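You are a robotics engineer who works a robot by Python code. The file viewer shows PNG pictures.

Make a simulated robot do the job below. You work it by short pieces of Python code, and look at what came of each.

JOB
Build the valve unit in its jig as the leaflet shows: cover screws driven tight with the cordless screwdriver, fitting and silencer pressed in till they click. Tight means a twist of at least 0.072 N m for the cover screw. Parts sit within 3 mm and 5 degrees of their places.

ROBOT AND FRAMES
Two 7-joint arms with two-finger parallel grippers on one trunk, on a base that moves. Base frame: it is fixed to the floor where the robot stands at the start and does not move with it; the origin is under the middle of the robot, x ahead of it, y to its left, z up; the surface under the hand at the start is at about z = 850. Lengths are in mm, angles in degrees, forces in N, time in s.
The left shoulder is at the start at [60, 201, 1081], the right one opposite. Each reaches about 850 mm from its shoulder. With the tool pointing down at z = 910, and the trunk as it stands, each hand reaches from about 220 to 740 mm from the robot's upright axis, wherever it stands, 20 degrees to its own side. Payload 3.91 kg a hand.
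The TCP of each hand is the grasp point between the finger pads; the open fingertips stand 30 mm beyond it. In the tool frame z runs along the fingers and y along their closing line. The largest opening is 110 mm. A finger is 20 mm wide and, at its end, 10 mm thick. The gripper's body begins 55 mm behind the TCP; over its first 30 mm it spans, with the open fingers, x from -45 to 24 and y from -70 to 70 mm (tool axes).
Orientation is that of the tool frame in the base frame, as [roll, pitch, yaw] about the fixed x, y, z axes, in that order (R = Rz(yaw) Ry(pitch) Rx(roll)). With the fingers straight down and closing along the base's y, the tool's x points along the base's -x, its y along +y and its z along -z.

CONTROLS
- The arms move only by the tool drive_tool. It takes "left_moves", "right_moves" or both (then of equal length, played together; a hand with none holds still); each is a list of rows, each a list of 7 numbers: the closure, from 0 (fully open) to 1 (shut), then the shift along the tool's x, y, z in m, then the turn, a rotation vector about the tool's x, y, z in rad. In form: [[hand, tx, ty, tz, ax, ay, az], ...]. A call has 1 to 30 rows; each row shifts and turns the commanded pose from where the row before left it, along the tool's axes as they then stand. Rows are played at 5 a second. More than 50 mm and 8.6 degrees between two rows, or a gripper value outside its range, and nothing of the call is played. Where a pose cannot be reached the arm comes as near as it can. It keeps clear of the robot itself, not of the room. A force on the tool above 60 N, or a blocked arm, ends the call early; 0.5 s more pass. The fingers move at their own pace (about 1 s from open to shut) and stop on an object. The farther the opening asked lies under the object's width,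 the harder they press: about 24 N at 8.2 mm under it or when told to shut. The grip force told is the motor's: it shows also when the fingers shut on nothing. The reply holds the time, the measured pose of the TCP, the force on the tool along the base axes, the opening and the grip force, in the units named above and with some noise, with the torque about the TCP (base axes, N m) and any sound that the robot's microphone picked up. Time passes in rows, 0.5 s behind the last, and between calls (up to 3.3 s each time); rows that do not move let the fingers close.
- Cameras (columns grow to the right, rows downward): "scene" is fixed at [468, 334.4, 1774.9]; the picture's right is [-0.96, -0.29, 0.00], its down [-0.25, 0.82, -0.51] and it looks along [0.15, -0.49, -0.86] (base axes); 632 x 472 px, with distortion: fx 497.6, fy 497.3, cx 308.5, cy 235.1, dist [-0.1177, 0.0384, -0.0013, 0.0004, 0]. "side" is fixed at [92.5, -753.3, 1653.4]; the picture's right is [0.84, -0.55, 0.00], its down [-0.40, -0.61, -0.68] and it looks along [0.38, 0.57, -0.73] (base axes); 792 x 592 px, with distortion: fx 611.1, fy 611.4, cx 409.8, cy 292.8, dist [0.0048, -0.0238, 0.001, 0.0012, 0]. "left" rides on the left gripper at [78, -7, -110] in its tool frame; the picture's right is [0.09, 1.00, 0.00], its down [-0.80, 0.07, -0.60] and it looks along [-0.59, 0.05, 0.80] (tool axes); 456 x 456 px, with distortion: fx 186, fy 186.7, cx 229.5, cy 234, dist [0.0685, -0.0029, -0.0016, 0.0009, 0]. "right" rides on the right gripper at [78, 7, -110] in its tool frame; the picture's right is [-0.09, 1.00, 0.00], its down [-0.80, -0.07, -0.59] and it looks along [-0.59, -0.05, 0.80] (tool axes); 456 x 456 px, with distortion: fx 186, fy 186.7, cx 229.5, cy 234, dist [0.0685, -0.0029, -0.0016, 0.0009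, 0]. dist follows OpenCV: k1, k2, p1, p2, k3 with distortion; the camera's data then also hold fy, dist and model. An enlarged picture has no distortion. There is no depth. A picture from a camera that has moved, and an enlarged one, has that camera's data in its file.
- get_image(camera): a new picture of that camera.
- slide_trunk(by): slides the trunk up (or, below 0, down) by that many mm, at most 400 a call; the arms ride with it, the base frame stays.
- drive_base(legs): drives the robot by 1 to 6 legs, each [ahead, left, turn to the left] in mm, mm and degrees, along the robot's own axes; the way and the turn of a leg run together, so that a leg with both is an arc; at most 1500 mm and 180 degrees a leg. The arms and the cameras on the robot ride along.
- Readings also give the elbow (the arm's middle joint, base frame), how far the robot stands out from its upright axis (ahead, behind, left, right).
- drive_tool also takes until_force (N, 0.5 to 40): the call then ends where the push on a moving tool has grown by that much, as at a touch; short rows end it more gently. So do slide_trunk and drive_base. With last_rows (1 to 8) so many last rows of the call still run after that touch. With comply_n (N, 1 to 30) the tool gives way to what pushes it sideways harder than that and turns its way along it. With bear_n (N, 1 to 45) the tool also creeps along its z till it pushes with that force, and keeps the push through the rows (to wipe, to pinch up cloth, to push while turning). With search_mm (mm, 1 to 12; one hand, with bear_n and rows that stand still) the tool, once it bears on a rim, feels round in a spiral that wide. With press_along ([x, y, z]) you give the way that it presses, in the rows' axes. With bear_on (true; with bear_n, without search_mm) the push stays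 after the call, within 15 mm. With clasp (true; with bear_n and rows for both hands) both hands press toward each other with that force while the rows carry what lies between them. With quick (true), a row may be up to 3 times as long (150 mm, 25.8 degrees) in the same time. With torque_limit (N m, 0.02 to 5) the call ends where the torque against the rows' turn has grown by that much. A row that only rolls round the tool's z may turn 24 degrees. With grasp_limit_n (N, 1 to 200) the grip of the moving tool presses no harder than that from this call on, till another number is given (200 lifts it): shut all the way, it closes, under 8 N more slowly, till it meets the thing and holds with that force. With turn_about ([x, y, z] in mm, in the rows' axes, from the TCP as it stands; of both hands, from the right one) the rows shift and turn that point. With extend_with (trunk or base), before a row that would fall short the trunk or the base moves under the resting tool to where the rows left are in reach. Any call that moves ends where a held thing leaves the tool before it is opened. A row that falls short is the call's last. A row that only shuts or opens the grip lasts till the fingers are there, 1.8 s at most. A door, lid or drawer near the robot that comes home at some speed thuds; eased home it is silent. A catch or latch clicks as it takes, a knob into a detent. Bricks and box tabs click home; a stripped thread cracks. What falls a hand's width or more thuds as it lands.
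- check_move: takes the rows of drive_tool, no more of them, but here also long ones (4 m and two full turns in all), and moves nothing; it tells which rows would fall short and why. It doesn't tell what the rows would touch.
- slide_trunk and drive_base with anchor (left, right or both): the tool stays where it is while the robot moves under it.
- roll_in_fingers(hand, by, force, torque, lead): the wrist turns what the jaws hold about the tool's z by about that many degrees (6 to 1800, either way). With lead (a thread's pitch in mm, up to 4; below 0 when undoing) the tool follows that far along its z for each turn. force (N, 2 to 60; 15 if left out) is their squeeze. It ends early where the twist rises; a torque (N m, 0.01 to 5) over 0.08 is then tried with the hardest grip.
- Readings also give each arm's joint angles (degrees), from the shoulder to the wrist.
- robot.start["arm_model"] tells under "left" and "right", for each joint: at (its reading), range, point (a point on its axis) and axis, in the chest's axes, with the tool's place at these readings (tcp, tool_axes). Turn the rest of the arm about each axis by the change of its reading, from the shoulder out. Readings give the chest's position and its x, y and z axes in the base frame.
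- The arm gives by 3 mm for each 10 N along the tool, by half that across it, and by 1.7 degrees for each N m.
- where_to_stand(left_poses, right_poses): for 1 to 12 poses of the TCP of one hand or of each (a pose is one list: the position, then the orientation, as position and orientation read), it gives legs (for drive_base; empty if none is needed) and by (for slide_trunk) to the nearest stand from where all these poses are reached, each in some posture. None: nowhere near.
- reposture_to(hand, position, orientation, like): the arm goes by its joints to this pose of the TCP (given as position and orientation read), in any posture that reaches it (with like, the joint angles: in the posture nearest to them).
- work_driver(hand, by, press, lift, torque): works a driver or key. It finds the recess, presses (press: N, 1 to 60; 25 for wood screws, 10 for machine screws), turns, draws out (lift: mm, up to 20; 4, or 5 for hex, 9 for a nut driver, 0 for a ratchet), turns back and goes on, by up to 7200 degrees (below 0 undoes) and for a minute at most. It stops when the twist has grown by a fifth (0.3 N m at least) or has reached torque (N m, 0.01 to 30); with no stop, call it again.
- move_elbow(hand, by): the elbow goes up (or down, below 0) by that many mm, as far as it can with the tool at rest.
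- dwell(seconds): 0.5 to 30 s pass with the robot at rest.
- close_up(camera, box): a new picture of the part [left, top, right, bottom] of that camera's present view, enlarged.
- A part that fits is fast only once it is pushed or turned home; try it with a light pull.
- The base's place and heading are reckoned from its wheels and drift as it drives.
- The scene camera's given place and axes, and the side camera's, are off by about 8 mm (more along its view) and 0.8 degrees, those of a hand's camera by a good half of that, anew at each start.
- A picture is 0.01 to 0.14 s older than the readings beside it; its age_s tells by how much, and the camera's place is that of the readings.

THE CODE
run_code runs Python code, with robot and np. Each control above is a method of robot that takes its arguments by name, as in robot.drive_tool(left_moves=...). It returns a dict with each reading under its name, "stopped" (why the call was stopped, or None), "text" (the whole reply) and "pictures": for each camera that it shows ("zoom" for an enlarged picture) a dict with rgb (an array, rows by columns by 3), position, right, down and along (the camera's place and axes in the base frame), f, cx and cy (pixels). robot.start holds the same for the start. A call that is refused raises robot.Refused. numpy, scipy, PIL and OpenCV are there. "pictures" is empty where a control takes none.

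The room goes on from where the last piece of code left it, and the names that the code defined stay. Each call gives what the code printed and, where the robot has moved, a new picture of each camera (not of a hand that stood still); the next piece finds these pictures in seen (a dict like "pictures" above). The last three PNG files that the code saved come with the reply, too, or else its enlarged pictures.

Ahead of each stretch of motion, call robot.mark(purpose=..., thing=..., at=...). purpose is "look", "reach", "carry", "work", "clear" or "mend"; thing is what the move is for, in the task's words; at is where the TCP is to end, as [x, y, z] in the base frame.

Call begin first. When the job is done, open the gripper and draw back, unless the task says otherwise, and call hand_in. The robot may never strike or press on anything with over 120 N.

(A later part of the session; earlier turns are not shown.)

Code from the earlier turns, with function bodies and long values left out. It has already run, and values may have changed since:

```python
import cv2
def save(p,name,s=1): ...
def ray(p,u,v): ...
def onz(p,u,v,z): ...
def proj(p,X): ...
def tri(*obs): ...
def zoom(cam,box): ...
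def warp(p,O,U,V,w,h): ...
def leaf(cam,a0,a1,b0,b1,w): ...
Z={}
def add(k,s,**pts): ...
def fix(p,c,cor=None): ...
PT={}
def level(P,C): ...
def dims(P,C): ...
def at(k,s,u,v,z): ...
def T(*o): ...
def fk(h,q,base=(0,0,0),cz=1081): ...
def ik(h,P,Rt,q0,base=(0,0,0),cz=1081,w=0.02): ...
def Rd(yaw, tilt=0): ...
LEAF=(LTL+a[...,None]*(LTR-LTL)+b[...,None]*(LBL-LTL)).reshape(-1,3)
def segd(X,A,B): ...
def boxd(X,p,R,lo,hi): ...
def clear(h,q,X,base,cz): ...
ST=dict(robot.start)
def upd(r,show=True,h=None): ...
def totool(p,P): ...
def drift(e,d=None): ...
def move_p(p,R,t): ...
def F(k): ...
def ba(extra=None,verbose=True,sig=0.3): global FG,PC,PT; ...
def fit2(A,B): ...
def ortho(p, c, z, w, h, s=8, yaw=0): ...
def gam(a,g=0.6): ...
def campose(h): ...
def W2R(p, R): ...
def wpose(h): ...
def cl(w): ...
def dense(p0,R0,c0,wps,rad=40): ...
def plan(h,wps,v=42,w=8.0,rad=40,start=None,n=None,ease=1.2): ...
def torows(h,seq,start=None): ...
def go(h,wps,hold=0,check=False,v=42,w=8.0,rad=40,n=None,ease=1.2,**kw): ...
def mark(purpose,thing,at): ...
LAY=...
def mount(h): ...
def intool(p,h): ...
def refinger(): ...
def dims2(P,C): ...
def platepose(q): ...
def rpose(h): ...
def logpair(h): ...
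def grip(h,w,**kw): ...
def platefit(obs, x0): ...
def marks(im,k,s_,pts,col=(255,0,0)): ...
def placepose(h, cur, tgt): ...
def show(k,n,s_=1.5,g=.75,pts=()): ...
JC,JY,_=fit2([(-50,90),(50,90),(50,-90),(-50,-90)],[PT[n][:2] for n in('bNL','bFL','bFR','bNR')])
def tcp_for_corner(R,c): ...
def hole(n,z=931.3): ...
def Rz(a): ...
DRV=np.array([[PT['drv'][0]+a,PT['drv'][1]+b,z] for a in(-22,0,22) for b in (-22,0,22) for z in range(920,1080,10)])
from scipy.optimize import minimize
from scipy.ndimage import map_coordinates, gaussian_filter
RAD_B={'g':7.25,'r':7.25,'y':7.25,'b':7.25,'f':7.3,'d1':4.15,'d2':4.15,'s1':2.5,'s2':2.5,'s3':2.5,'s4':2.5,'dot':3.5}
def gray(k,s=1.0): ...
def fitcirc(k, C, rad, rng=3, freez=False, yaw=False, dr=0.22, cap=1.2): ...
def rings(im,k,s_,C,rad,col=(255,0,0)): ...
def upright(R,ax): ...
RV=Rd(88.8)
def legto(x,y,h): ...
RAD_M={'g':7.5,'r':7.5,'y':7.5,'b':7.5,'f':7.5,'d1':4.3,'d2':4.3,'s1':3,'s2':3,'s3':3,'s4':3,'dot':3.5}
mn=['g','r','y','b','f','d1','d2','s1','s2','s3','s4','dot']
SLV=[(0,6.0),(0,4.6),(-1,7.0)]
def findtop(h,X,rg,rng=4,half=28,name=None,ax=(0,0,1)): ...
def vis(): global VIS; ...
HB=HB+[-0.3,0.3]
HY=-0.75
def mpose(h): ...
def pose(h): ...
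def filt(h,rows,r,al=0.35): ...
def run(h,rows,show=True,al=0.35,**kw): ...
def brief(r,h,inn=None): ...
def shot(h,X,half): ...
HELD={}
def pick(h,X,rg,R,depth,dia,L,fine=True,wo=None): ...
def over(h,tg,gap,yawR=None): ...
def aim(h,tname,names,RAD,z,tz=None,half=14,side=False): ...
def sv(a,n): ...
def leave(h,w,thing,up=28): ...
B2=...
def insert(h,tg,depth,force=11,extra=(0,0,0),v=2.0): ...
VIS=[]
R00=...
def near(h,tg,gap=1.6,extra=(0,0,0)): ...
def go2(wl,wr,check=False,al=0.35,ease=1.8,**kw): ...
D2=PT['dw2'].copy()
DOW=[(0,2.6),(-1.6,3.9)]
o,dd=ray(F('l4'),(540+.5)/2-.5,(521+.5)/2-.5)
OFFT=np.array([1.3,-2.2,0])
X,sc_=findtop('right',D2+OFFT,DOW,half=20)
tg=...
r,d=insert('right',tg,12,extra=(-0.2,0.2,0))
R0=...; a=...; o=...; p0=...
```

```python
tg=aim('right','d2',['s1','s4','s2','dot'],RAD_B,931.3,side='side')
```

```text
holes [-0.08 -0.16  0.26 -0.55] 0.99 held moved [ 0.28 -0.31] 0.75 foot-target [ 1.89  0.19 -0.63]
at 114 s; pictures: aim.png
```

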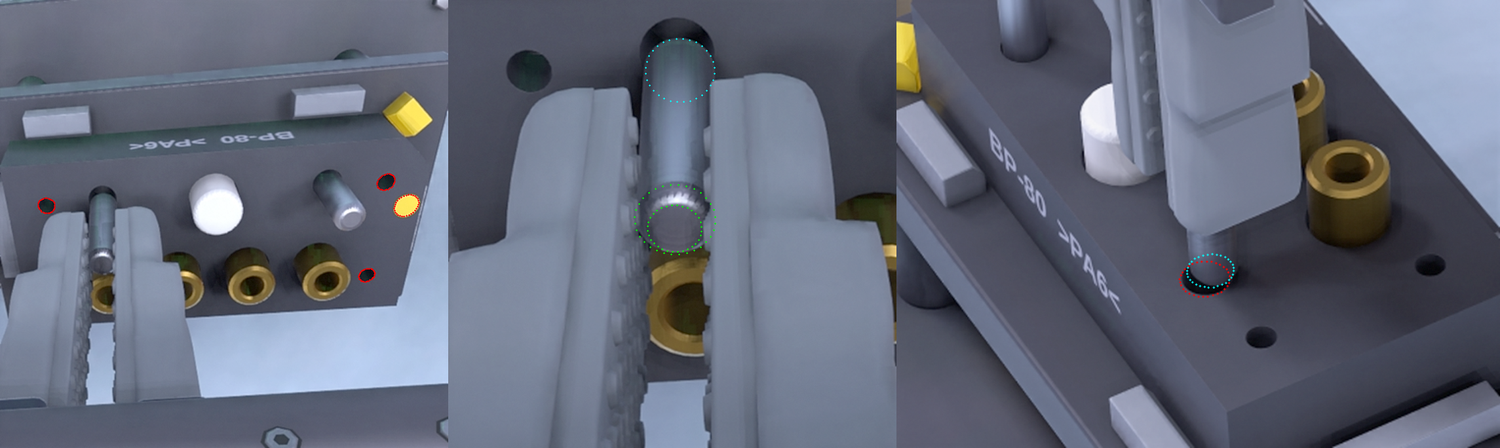

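```python
r,d=insert('right',tg,12,extra=(-0.1,0.1,0))
if d>9.5:
    leave('right',18,'second dowel'); p0,R0=wpose('right')
    MC,MY,MZ,_=platepose('m'); RM=Rd(MY+90); print(MC,MY,MZ)
    wr=[(p0+[0,0,42],R0,None,20),([410,-220,1015],Rd(45),cl(26),60),(PT['green']+[1,0,95],Rd(86),None,25),(PT['green']+[1,-1,55],RV)]
    wl=[([660,100,995],RM,None,30),([MC[0],MC[1]+5,975],RM,cl(80),30),([MC[0],MC[1],935],RM,cl(80))]
    mark('reach','middle plate',[*MC,MZ+20])
    def check2(wl,wr):
        a,b=go2(wl,wr,check=True)
        ql=np.array(ST['left_joint angles']);qr=np.array(ST['right_joint angles']);o=[]
        for (p,R,_),(p2,R2,_) in zip(a,b):
            ql,_=ik('left',p,R,ql,B2,1146); qr,_=ik('right',p2,R2,qr,B2,1146); pl=fk('left',ql,B2,1146)[2]
            LA=np.vstack([np.linspace(pl[1],pl[3],30),np.linspace(pl[3],pl[5],30),np.linspace(pl[5],p-60*R[:,2],10)])
            o.append((int(min(clear('right',qr,LA,B2,1146).values())-55),int(min(clear('left',ql,np.vstack([LEAF,DRV]),B2,1146).values())),int(min(clear('right',qr,np.vstack([LEAF,DRV]),B2,1146).values()))))
        print(o,ql.round(),qr.round())
    check2(wl,wr)
```

```text
[116.7] right W[415.97 -97.5  971.46] inn[ 0.88 -0.51  1.64] F[0.2, -0.6, 5.6] w6.9 g23.8 q[-26  43   3 110 -31  42  55] stop:None 
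foot - rim [ -0.1    0.1  -12.32]
[117.9] right W[416.35 -97.79 971.89] inn[ 1.1  -0.8   1.22] F[-0.16, -0.16, 0.44] w17.9 g0.0 q[-26  43   3 110 -31  41  55] stop:None 
[669.87 -31.08] -1.3233027588266024 862.3895362780291
15 rows every row is in reach
[(93, 117, 123), (75, 121, 130), (78, 124, 142), (87, 127, 158), (96, 129, 176), (105, 131, 195), (114, 126, 205), (123, 111, 200), (132, 96, 197), (142, 81, 194), (151, 67, 192), (160, 53, 192), (170, 44, 185), (182, 39, 169), (186, 38, 163)] [-30.  81. -46.  45.  28.  68.  93.] [ 18.  31.  13. 122. -49.  36. -53.]
at 118 s; pictures: scene, right, side
```

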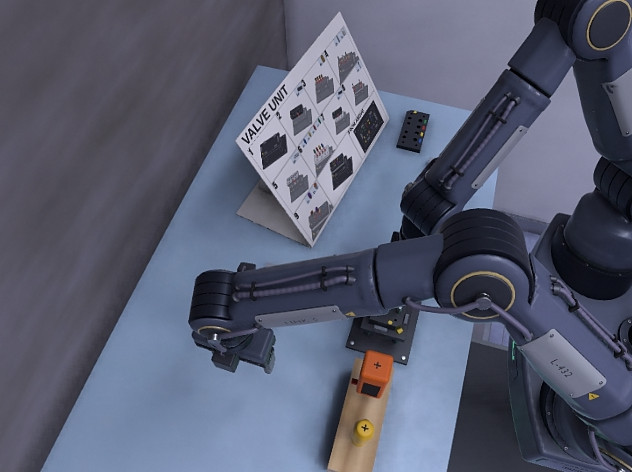

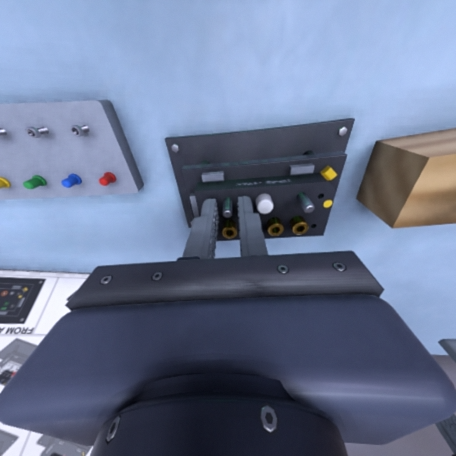

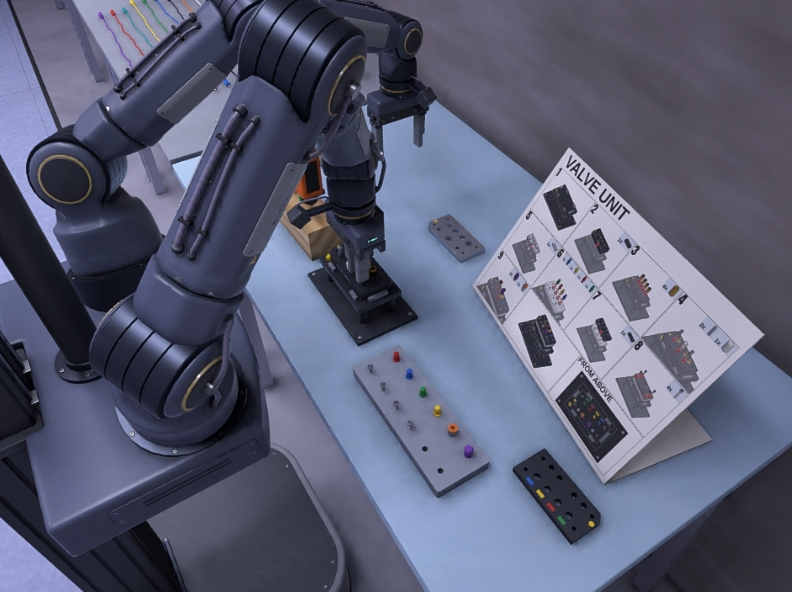

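```python
r=go2(wl,wr)
def platefind(h,C,Y,z,RAD,names,freez=True,rng=3):
    C0=np.array([[*(C+Rz(Y)[:2,:2]@LAY[n]),z] for n in names]); k=shot(h,C0,14)
    x,sc_,Cc=fitcirc(k,C0,[RAD[n] for n in names],freez=freez,yaw=True,rng=rng); m=C0.mean(0)
    c=Rz(x[3])@(np.array([*C,z])-m)+m+x[:3]
    im=gam(Z[k]['rgb'],.75); rings(im,k,1,Cc,[RAD[n] for n in names]); VIS.append(cv2.resize(im,(456,456))); return c,Y+x[3],round(sc_,2)
MP=platefind('left',MC,MY,MZ,RAD_M,mn); print(MP)
k=shot('side',[hole('s1'),hole('s3'),hole('s2',950),hole('s4')],14); k2=shot('scene',[hole('s1'),hole('s3'),hole('s2',950),hole('s4')],14)
a=show(k,'a.png',1,.75,[hole(n,942.8) for n in 'gryb']+[hole('f',942)]+[hole(n,955) for n in('d1','d2')]); vis()
```

```text
[122.0] left W[669.06 -31.6  935.1 ] inn[-2.31 -1.47  0.28] F[-0.1, 0.7, 0.4] w79.9 g0.1 q[-30  79 -45  47  27  68  94] stop:None 
[122.0] right W[ 404.32 -315.22  940.98] inn[ 0.36 -1.76 -1.76] F[0.3, 0.7, 0.1] w25.4 g0.1 q[ 17  31  12 122 -50  35 -52] stop:None 
(array([671.09, -31.29, 861.2 ]), np.float64(-1.2140055352046526), np.float64(0.99))
at 122 s; pictures: scene, right, left, side, a.png, v.png
```

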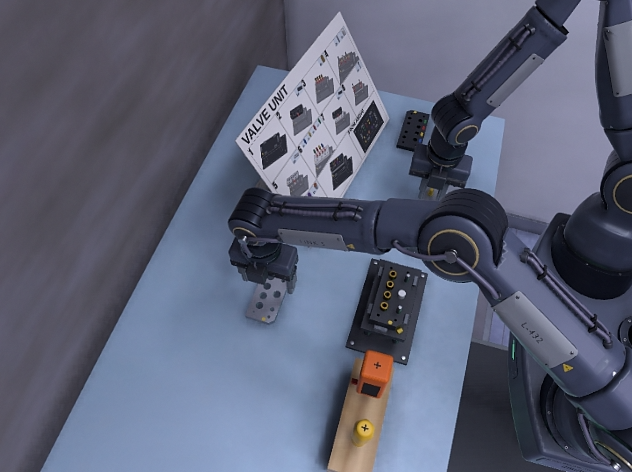

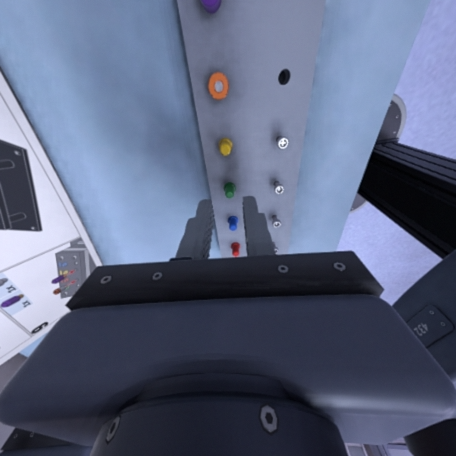

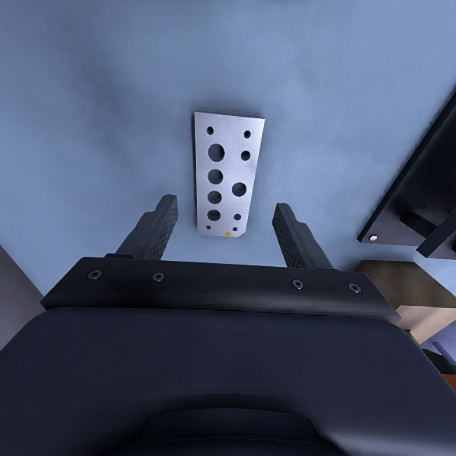

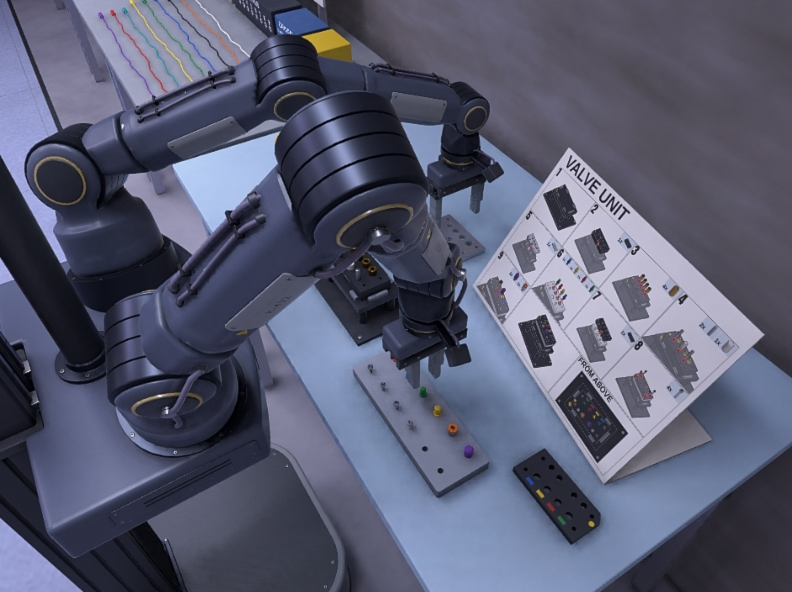

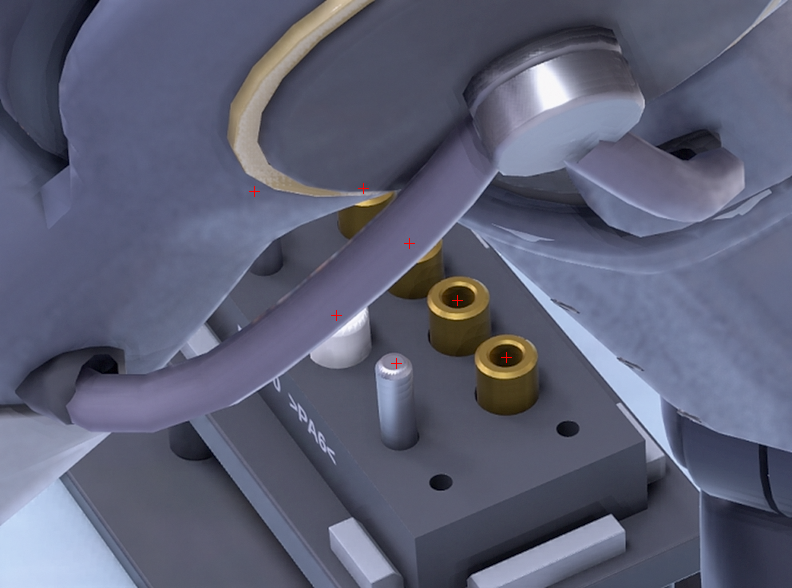

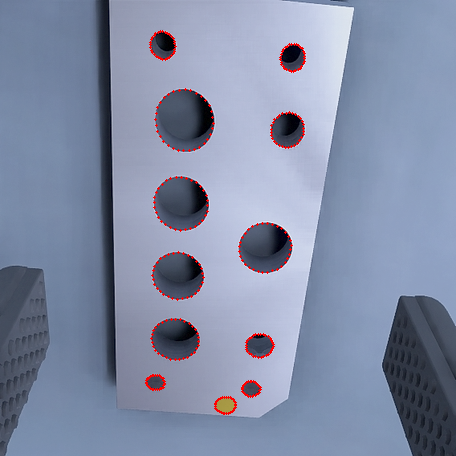

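```python
sn=['s1','s2','s3','s4','dot']
x,sc_,C=fitcirc(k2,[hole(n) for n in sn],[RAD_B[n] for n in sn],yaw=True,rng=2); print('body in scene',x,sc_)
HB=HB+x[:2]; HY+=x[3]; print(HB,HY)
for n in('d1','d2'): print(n,fitcirc(k2,[hole(n,955)+[0,0,dz] for dz,_ in DOW],[r_ for _,r_ in DOW],rng=2)[:2])
for n in 'gryb': print(n,fitcirc(k2,[hole(n,942.8)+[0,0,dz] for dz,_ in SLV],[r_ for _,r_ in SLV],rng=2)[:2])
c,Y,_=MP; RM=Rd(Y+90)
r=go('left',[([c[0],c[1],900],RM,cl(76),8),([c[0],c[1],883],RM,cl(74))],v=22)
if not r['stopped']:
    r=grip('left',44)
    MP=platefind('left',c[:2],Y,861.5,RAD_M,['s3','s4','b','y','r','g','f','d2','d1']); print(MP)
    p0,R0=wpose('left')
    P,R=placepose('left',[*MP[0],0,0,MP[1]],[*HB,955+12+6,0,0,HY]); mark('carry','middle plate',P-[0,0,30]); print(P)
    r=go('left',[(p0+[-4,0,70],R0,None,35),([560,-45,1012],R,None,50),([P[0],P[1],1010],R,None,12),(P,R)],ease=2.2,hold=1,al=0.2)
    kL=shot('left',[PT['bFR'],PT['bNR'],hole('d1',973)],22); kC=shot('scene',[hole('s1'),hole('s2',975),hole('f',975),PT['bFL'],PT['bNL']],8)
    show(kL,'a.png',2,.75,[PT[n] for n in('bFR','bNR','gFR','gNR')]+[hole('d2',955)]); show(kC,'b.png',1.3,.75);
VIS=[]
```

```text
body in scene [ 0.41  0.01  0.   -0.85] 0.9966403481823998
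[434.81 -64.64] -1.5993119104652802
d1 (array([0.05, 0.71, 0.  , 0.  ]), np.float64(0.8754782035935527))
d2 (array([-0.38,  0.78,  0.  ,  0.  ]), np.float64(0.8738485563096751))
g (array([-0.05,  0.37,  0.  ,  0.  ]), np.float64(0.9647111984851326))
r (array([-0.15, -0.23,  0.  ,  0.  ]), np.float64(0.966946912984698))
y (array([0.11, 0.03, 0.  , 0.  ]), np.float64(0.96194393113097))
b (array([ 0.11, -0.16,  0.  ,  0.  ]), np.float64(0.9410744795176876))
[123.5] left W[671.45 -32.03 882.82] inn[ 1.02 -2.11 -0.51] F[0.6, -0.5, 0.0] w74.8 g0.0 q[-27  85 -43  44  27  64  94] stop:None 
[124.3] left W[671.37 -32.33 882.83] inn[-0.21 -0.85  0.02] F[-0.03, 0.11, 0.1] w57.9 g23.5 q[-27  85 -43  44  27  64  94] stop:None 
(array([671.17, -32.43, 861.86]), np.float64(-1.1881610175774433), np.float64(1.0))
[435.01 -64.54 993.97]
[126.7] left W[434.67 -64.38 994.05] inn[-1.73  0.79  0.41] F[-0.1, -0.8, -0.9] w57.9 g24.2 q[-65  55 -48 105  28  46  95] stop:None
at 127 s; pictures: scene, left, side, a.png, b.png
```

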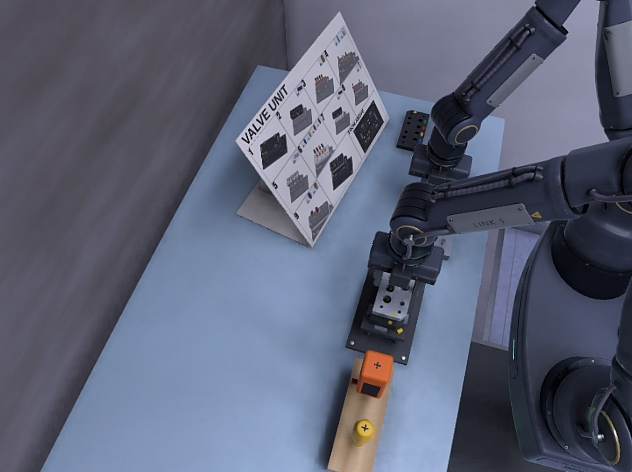

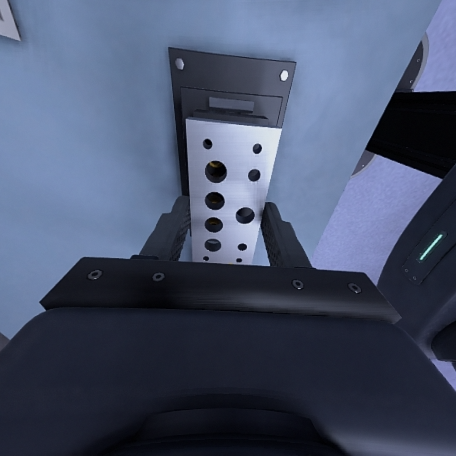

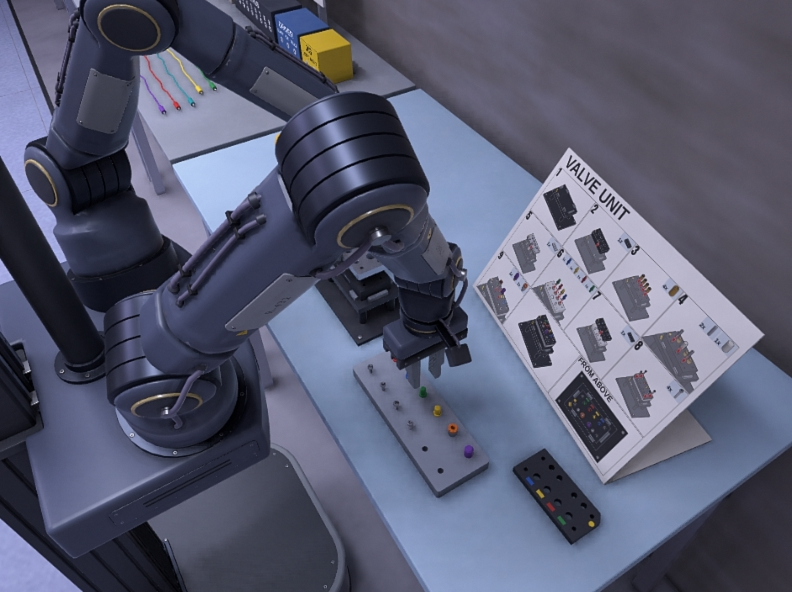

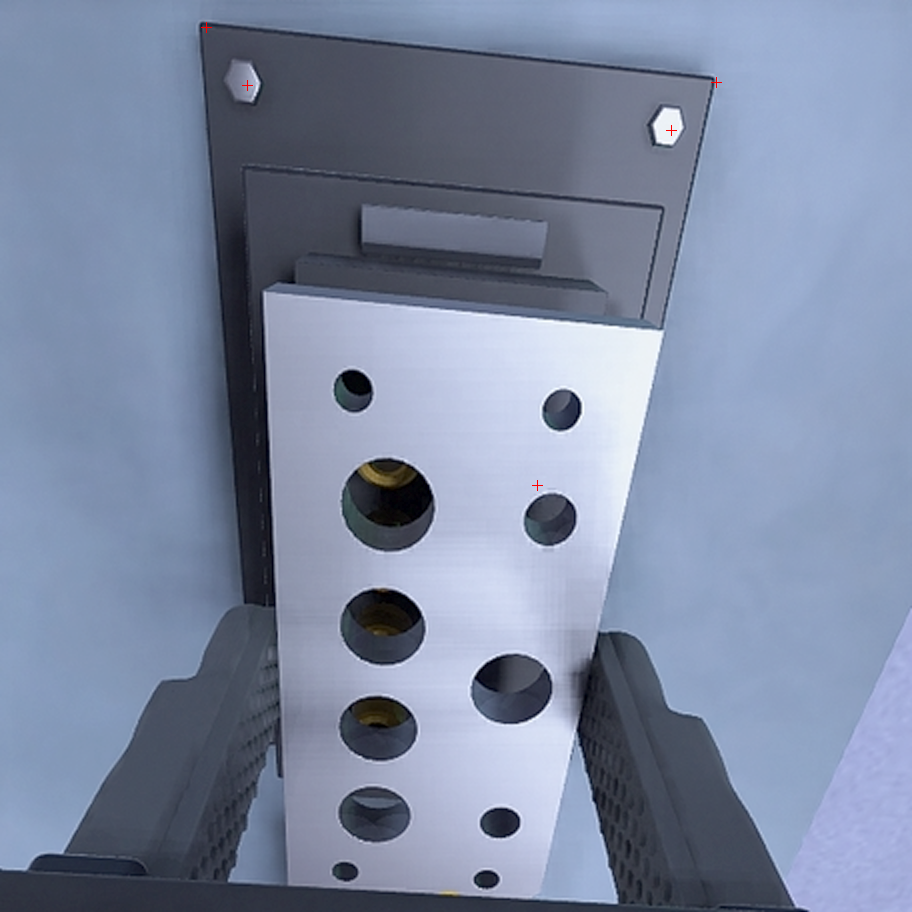

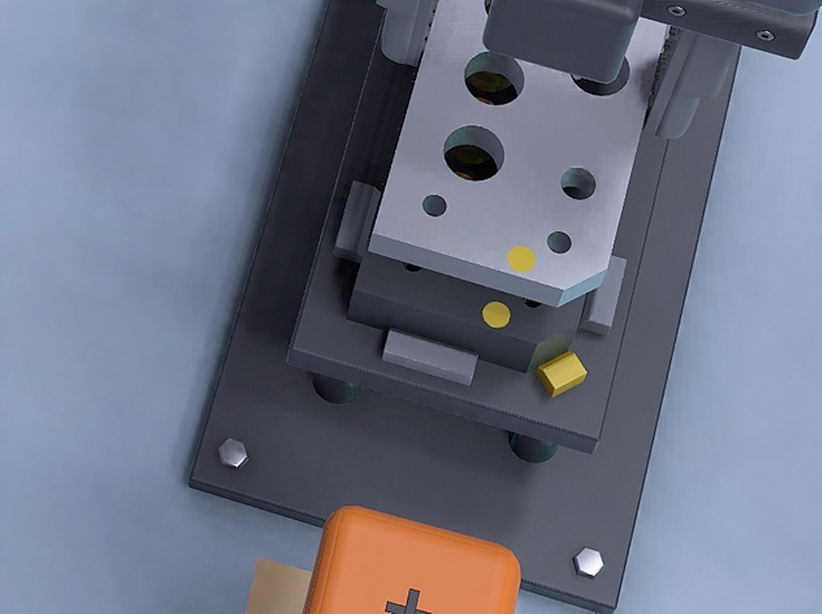

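```python
def fitlines(k,segs,rng=3,freez=True,dr=.22):
    p=F(k); G=gray(k,0.8); Pn=[];N=[]
    for a,b in segs:
        a,b=np.array(a),np.array(b); n=np.cross(b-a,[0,0,1.]); n/=np.linalg.norm(n)
        for t in np.linspace(.03,.97,30): Pn.append(a+t*(b-a)); N.append(n)
    Pn,N=np.array(Pn),np.array(N); m=Pn.mean(0)
    def sc(x):
        c=(Pn-m)@Rz(x[3]).T+m+x[:3]; v=[]
        for s_ in(-dr,dr):
            uv=proj(p,c+s_*N); v.append(np.stack([map_coordinates(G[...,j],[uv[:,1],uv[:,0]],order=1,mode='nearest') for j in range(3)],-1))
        return -np.tanh(np.linalg.norm(v[1]-v[0],axis=-1)/1.2).mean()
    g=np.arange(-rng,rng+.01,.3); best=min(((sc(np.array([a,b,c,0])),a,b,c) for a in g for b in g for c in((-2,-1,0,1,2) if freez else (0,))))
    y0=np.array([*best[1:],0]); s=minimize(sc,y0,method='Nelder-Mead',options=dict(initial_simplex=np.vstack([y0,y0+.3*np.eye(4)]),xatol=.01,fatol=1e-5))
    return s.x,-s.fun,m
def corner(x,y,z): return np.array([*(HB+Rz(HY)[:2,:2]@[x,y]),z])
print('body corners in hand frame',at(kL,2,296,261,931.3)-corner(29,-62,931.3),at(kL,2,607,291,931.3)-corner(-29,-62,931.3))
print('bolts',at(kL,2,241,81,PT['bFR'][2])-PT['bFR'],at(kL,2,668,125,PT['bNR'][2])-PT['bNR'])
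print('plate, hand',platefind('left',HB,HY,973,RAD_M,['s3','s4','b','y','r','g','f','d2','d1']))
for z in (972,974): print('plate, scene',platefind('scene',HB,HY,z,RAD_M,['s1','s2','g','r','d1','dot'],freez=False))
VIS=[]
```

```text
body corners in hand frame [ 0.7  -0.29  0.  ] [ 1.01 -0.5   0.  ]
bolts [ 1.42 -0.64  0.  ] [ 0.97 -0.82  0.  ]
plate, hand (array([434.47, -64.47, 973.22]), np.float64(-1.5582359323441375), np.float64(1.0))
plate, scene (array([433.25, -64.04, 972.  ]), np.float64(-1.6566489392932626), np.float64(0.97))
plate, scene (array([433.37, -63.1 , 974.  ]), np.float64(-1.5781475977515238), np.float64(0.97))
at 127 s; pictures: 479_zoom.png, 481_zoom.png, 483_zoom.png
```

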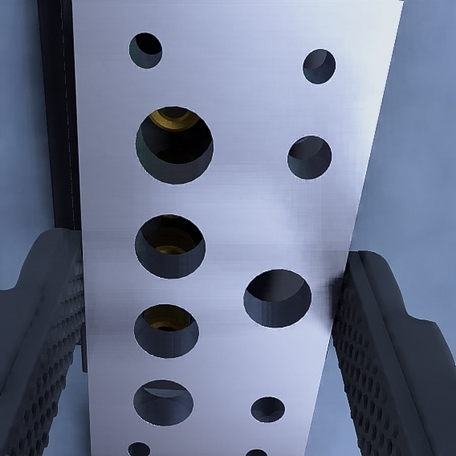

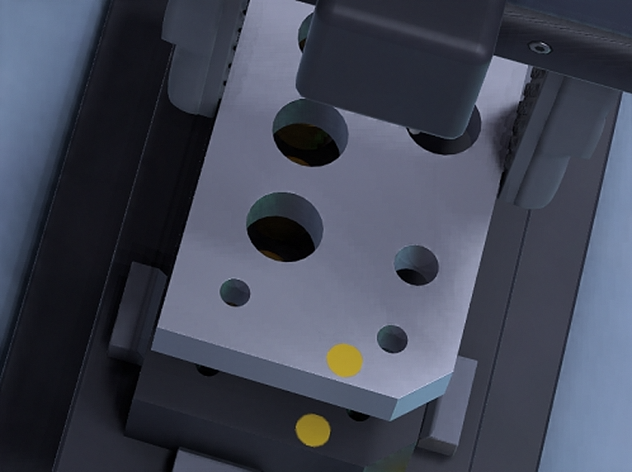

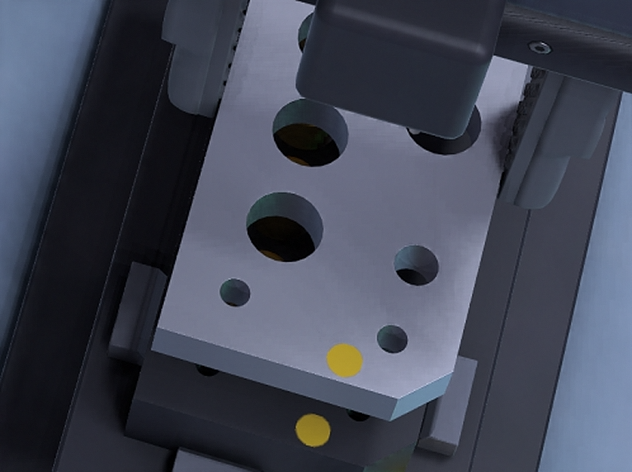

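```python
def shift(h,d,v=2,**kw):
    p,R=wpose(h); return go(h,[(p+np.array(d,float),R)],v=v,al=0.0,**kw)
r=shift('left',[1.4,-0.45,-3.5])
c,Y,s_=platefind('scene',HB,HY,968.7,RAD_M,['s1','s2','g','r','d1','dot'],freez=False); print(c,Y,s_)
kL=shot('left',[PT['bFR'],PT['bNR'],hole('d1',973)],22)
BE=lambda: [(corner(-28,-62,931.3),corner(28,-62,931.3))]
def jc(x,y,z): return np.array([*(JC+Rz(JY)[:2,:2]@[x,y]),z])
gz=PT['gFR'][2]
segs=[(PT['gFR'],PT['gNR']),(PT['gFR'],PT['gFR']+(PT['gFL']-PT['gFR'])*.4),(PT['gNR'],PT['gNR']+(PT['gNL']-PT['gNR'])*.3)]
x,s2,m=fitlines(kL,segs); print('jig in hand frame',x,s2)
ch,Yh,_=platefind('left',HB,HY,969.5,RAD_M,['s3','s4','b','y','r','g','f','d2','d1']); print(ch-x[:3],Yh)
VIS=[]; show(kL,'a.png',1,.75,[PT[n] for n in('bFR','bNR','gFR','gNR')]);
```

```text
[128.1] left W[436.07 -64.83 990.55] inn[-0.8   0.2  -0.97] F[0.4, -0.5, -2.8] w57.9 g24.1 q[-64  55 -48 105  28  46  95] stop:None 
[434.72 -64.18 968.7 ] -1.599689690537224 0.98
jig in hand frame [ 0.97 -0.85  2.72  0.2 ] 0.9646742489256557
[434.88 -64.1  967.01] -1.5618499868955031
at 128 s; pictures: scene, left, side, a.png
```

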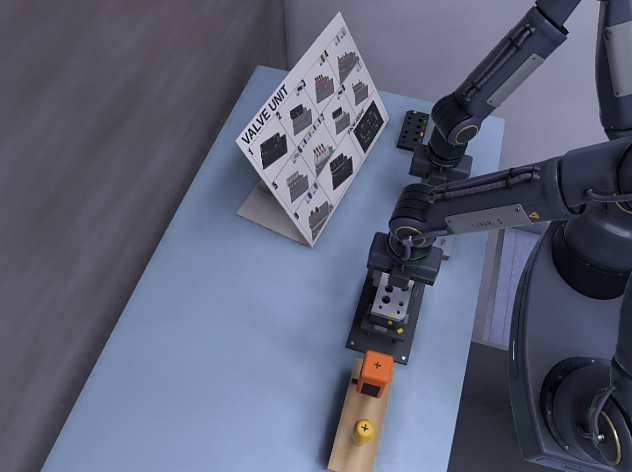

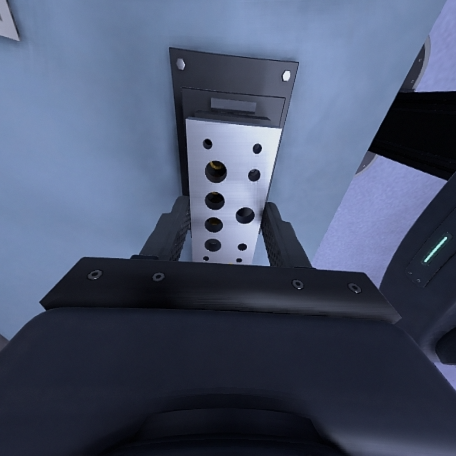

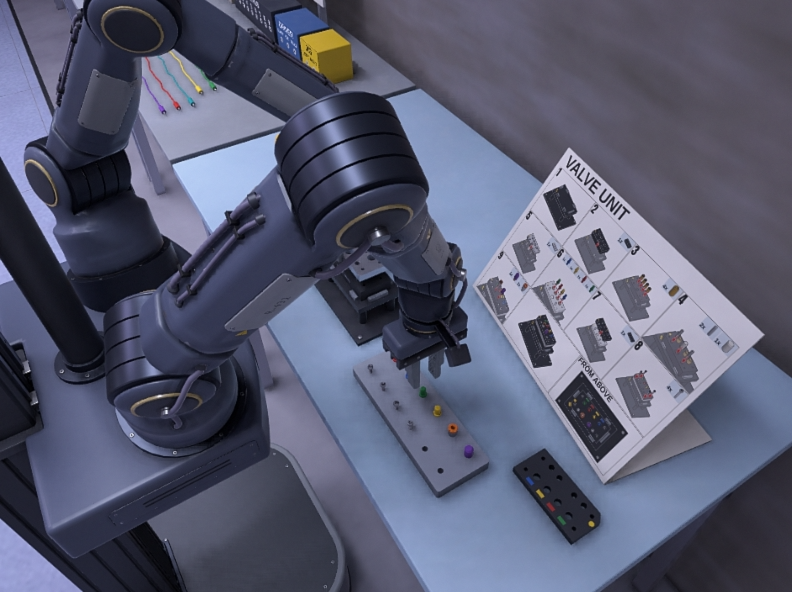

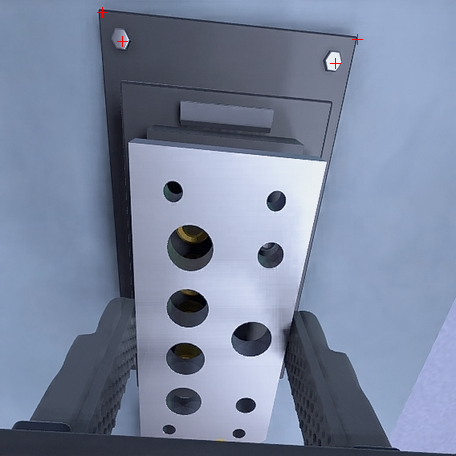

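```python
p,R=wpose('left'); z0=p[2]
r=go('left',[(p+[0,-0.3,-1.5],R,None,0.5),(p+[0,-0.3,-27],R)],v=2.2,until_force=14,al=0.0)
print('went down',z0-wpose('left')[0][2])
print(platefind('scene',HB,HY,943.3,RAD_M,['s1','s2','g','r','d1','dot'],freez=False)); VIS=[]
k=shot('left',[hole('s3',943),hole('s4',943),hole('d1',943)],26); show(k,'a.png',1.5,.8);
```

```text
[131.0] left W[436.07 -65.13 963.55] inn[-1.5  -1.19  1.94] F[-0.3, 0.2, 0.8] w57.8 g23.9 q[-62  58 -45 105  30  42  93] stop:None 
went down 27.0
(array([434.55, -64.82, 943.3 ]), np.float64(-1.7178491074804305), np.float64(0.91))
at 131 s; pictures: scene, left, side, a.png
```

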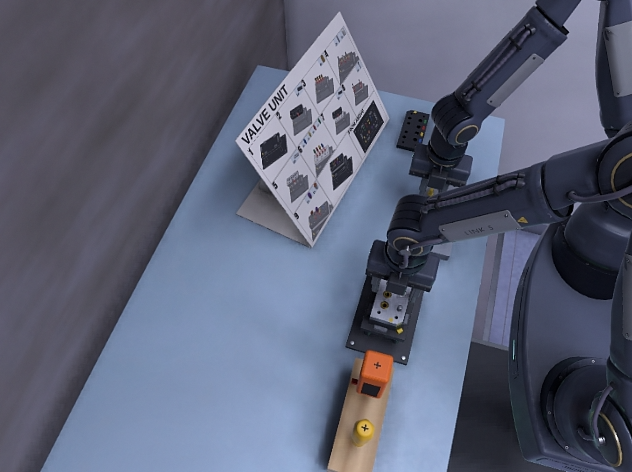

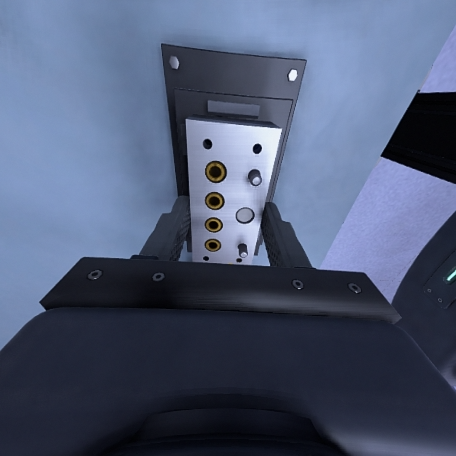

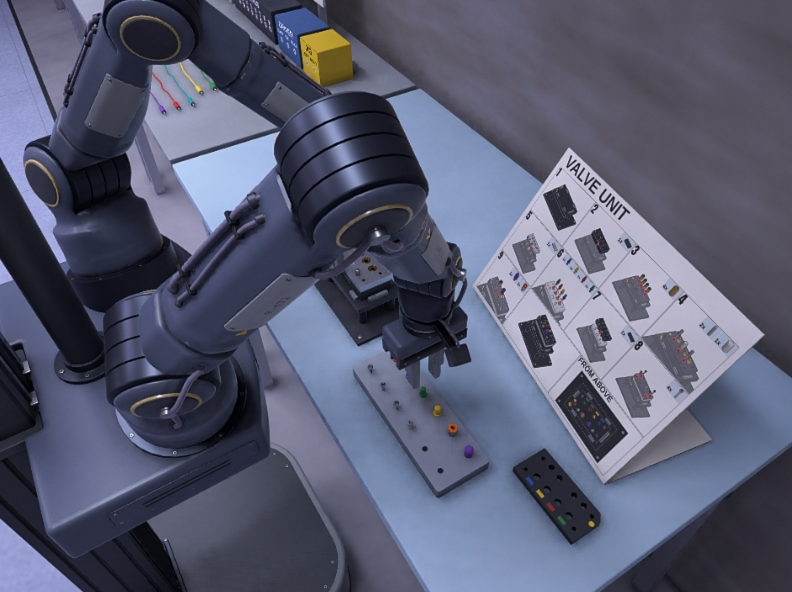

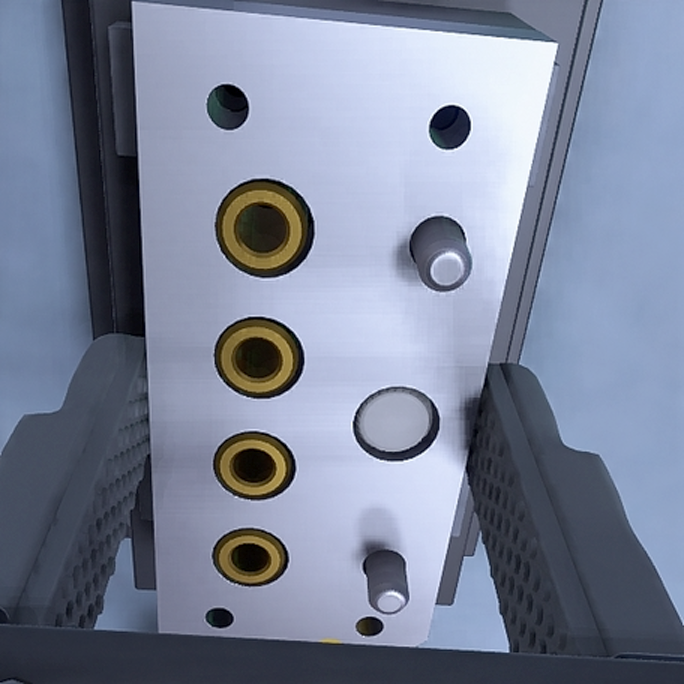

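```python
leave('left',76,'middle plate'); p0,R0=wpose('left'); mark('clear','middle plate',[440,255,1150])
wl=[(p0+[0,0,60],R0,None,25),([440,-30,1140],Rd(50),cl(76),70),([440,255,1150],R00,cl(76))]
r=go('left',wl,ease=1.8)
SPL=[(0,2.9),(-1.5,4.2),(-12.3,5.7)]
X,sc_=findtop('right',PT['green'],SPL,half=20); print(X-PT['green'],sc_)
k=shot('side',[PT['green'],PT['yellow']],10); im=show(k,'a.png',1,.8)
for n in('green','yellow'): rings(im,k,1,[PT[n]+[0,0,dz] for dz,_ in SPL],[r_ for _,r_ in SPL])
sv(np.hstack([cv2.resize(im,(614,456)),VIS[-1]]),'a.png'); VIS=[]
MP=platefind('scene',HB,HY,943.3,RAD_M,['s1','s2','s3','s4','g','r','y','b','f','dot'],freez=False); print(MP); VIS=[]
```

```text
[131.9] left W[435.57 -65.14 963.84] inn[-1.42 -0.02  0.82] F[-0.51, 0.1, 0.88] w75.8 g0.2 q[-62  58 -45 106  30  42  93] stop:None 
[136.0] left W[ 439.81  254.75 1149.73] inn[-0.55 -0.72 -0.76] F[1.2, -0.1, -0.6] w75.8 g0.1 q[-37  13 -53  99  -9  68 -12] stop:None 
[-0.83 -2.41  0.  ] 0.7369108889602297
(array([434.84, -64.67, 943.3 ]), np.float64(-1.9106798337542696), np.float64(0.99))
at 136 s; pictures: scene, left, side, a.png
```

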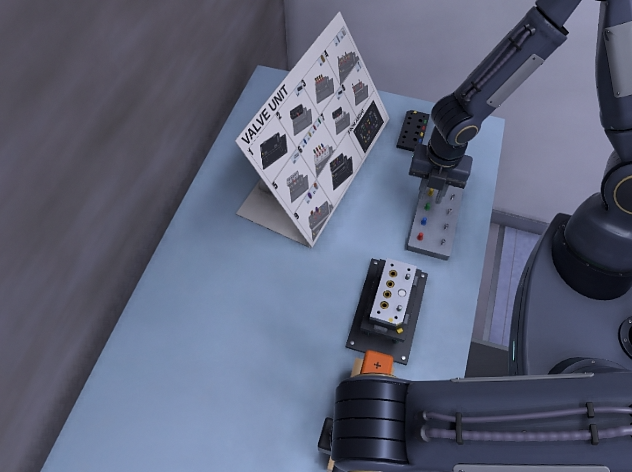

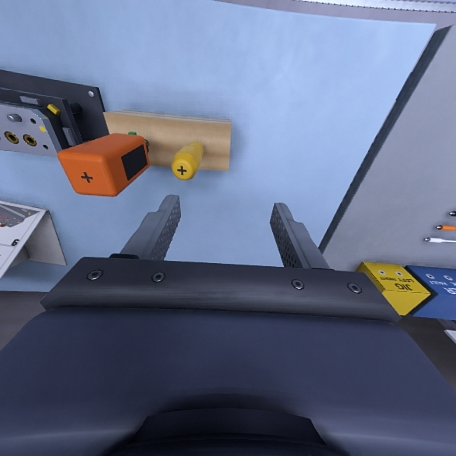

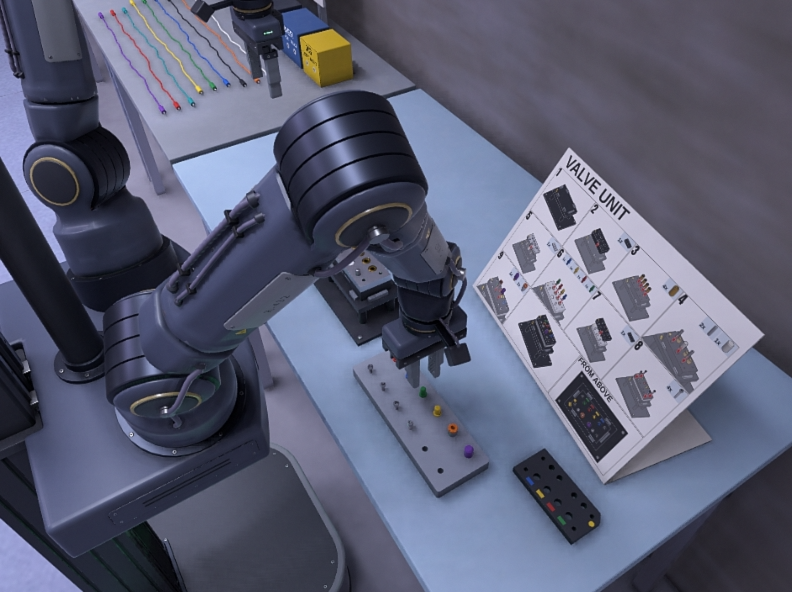

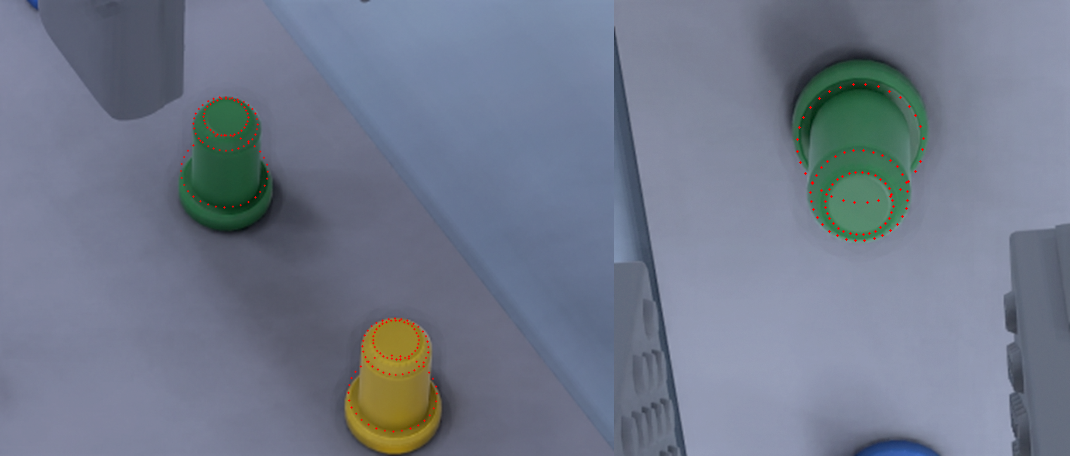

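```python
HB=np.array([434.83,-64.66]); HY=-1.8
SPL=[(0,2.7),(-2.0,4.15),(-16,5.85)]
def fetch_spool(col,hn,X,off=(0,0,0)):
    r=pick('right',X,SPL,RV,10,8.3,27,wo=22)
    if not(r and not r['stopped'] and r['right_grip_width']>4): return None
    HELD['right']['foot']=(16,5.85)
    P,R=over('right',hole(hn,942.8)+off,7,RV); mark('carry',col+' spool',P-[0,0,17]); p0,_=wpose('right')
    r=go('right',[(p0+[0,0,55],R,None,26),([P[0],-175,1018],R,None,60),([P[0],P[1],1018],R,None,16),(P,R)],ease=2.2,hold=1,al=0.2)
    return r
X,sc_=findtop('right',PT['green'],SPL,half=20); print(X-PT['green'],sc_)
r=fetch_spool('green','g',X)
if r: tg=aim('right','g',['r','y','b','f','s3','s4'],RAD_M,943.3,tz=942.8,side='side')
vis()
```

```text
[-1.02 -2.35  0.  ] 0.7161043526911538
[137.1] right W[ 403.   -315.39  906.53] inn[ 2.37  1.61 -0.2 ] F[0.4, 0.3, -0.1] w21.8 g0.0 q[ 15  37   8 122 -55  30 -48] stop:None 
before closing, top in tool [ 0.76  0.86 19.93] 0.72
[137.8] right W[ 403.38 -314.94  906.41] inn[ 1.07  1.27 -0.32] F[0.21, -0.04, 0.09] w7.7 g24.2 q[ 15  37   8 122 -55  30 -48] stop:None 
held top in tool [ 0.72  0.22 19.82] 0.68
[141.2] right W[446.33 -31.1  996.36] inn[ 1.15  0.99 -1.28] F[-0.1, -0.1, 1.3] w7.7 g24.5 q[-20  51  21  96 -41  55 -24] stop:None 
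holes [ 0.81 -1.84  1.36 -0.06] 1.0 held moved [ 0.05 -0.03] 0.67 foot-target [-0.58  2.02  5.39]
at 141 s; pictures: scene, right, side, aim.png, v.png
```

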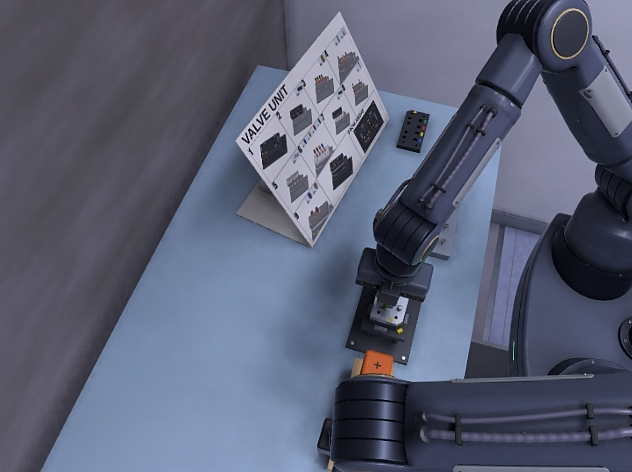

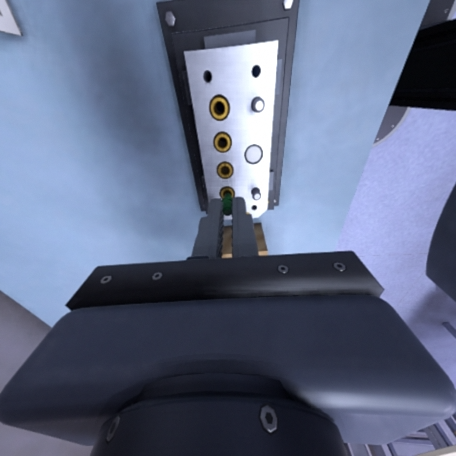

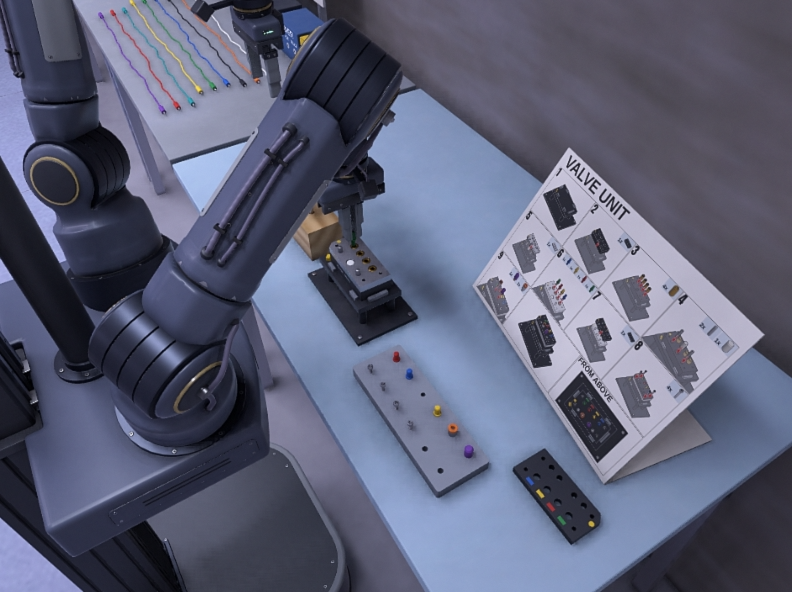

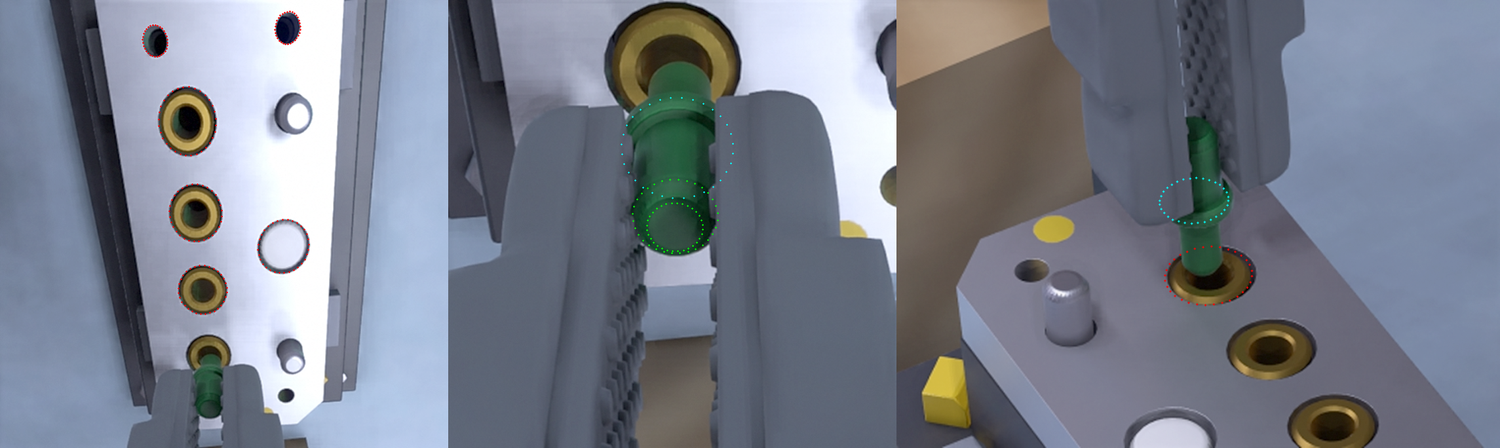

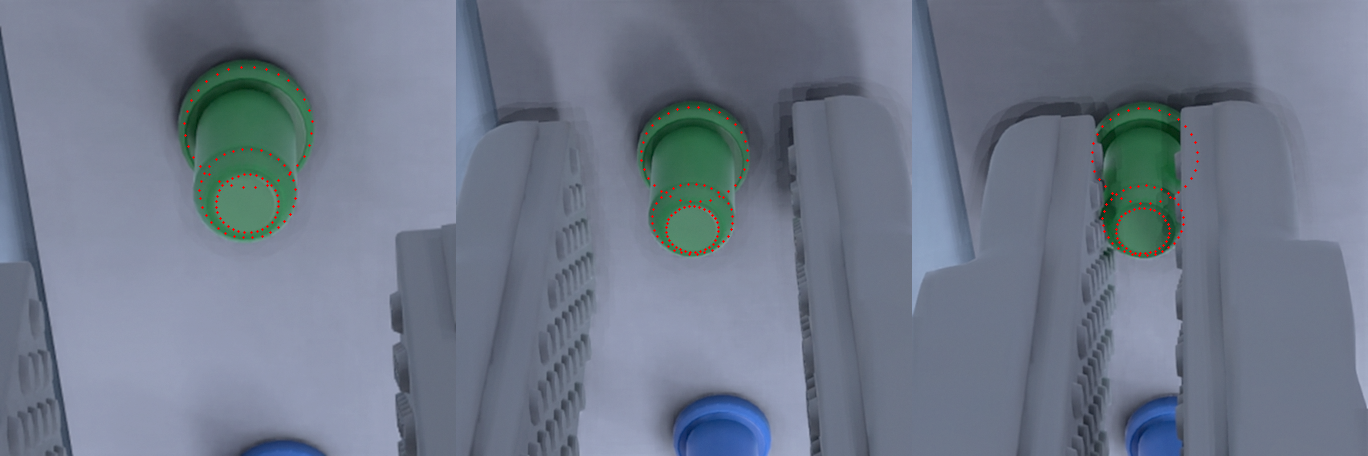

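```python
SPL=[(0,2.7),(-2.0,4.15),(-16.8,6.0)]
HELD['right']['L']=30.5
r,d=insert('right',tg,13.5,extra=(0,0.6,0),force=12)
k=shot('side',hole('g',950),22); show(k,'a.png',.8,.8);
```

```text
[143.6] right W[446.91 -32.51 978.97] inn[ 0.81 -0.51  1.55] F[-2.0, 0.2, 5.7] w7.7 g24.0 q[-20  52  20  97 -42  53 -24] stop:None 
foot - rim [  0.     0.6  -13.79]
at 144 s; pictures: scene, right, side, a.png
```

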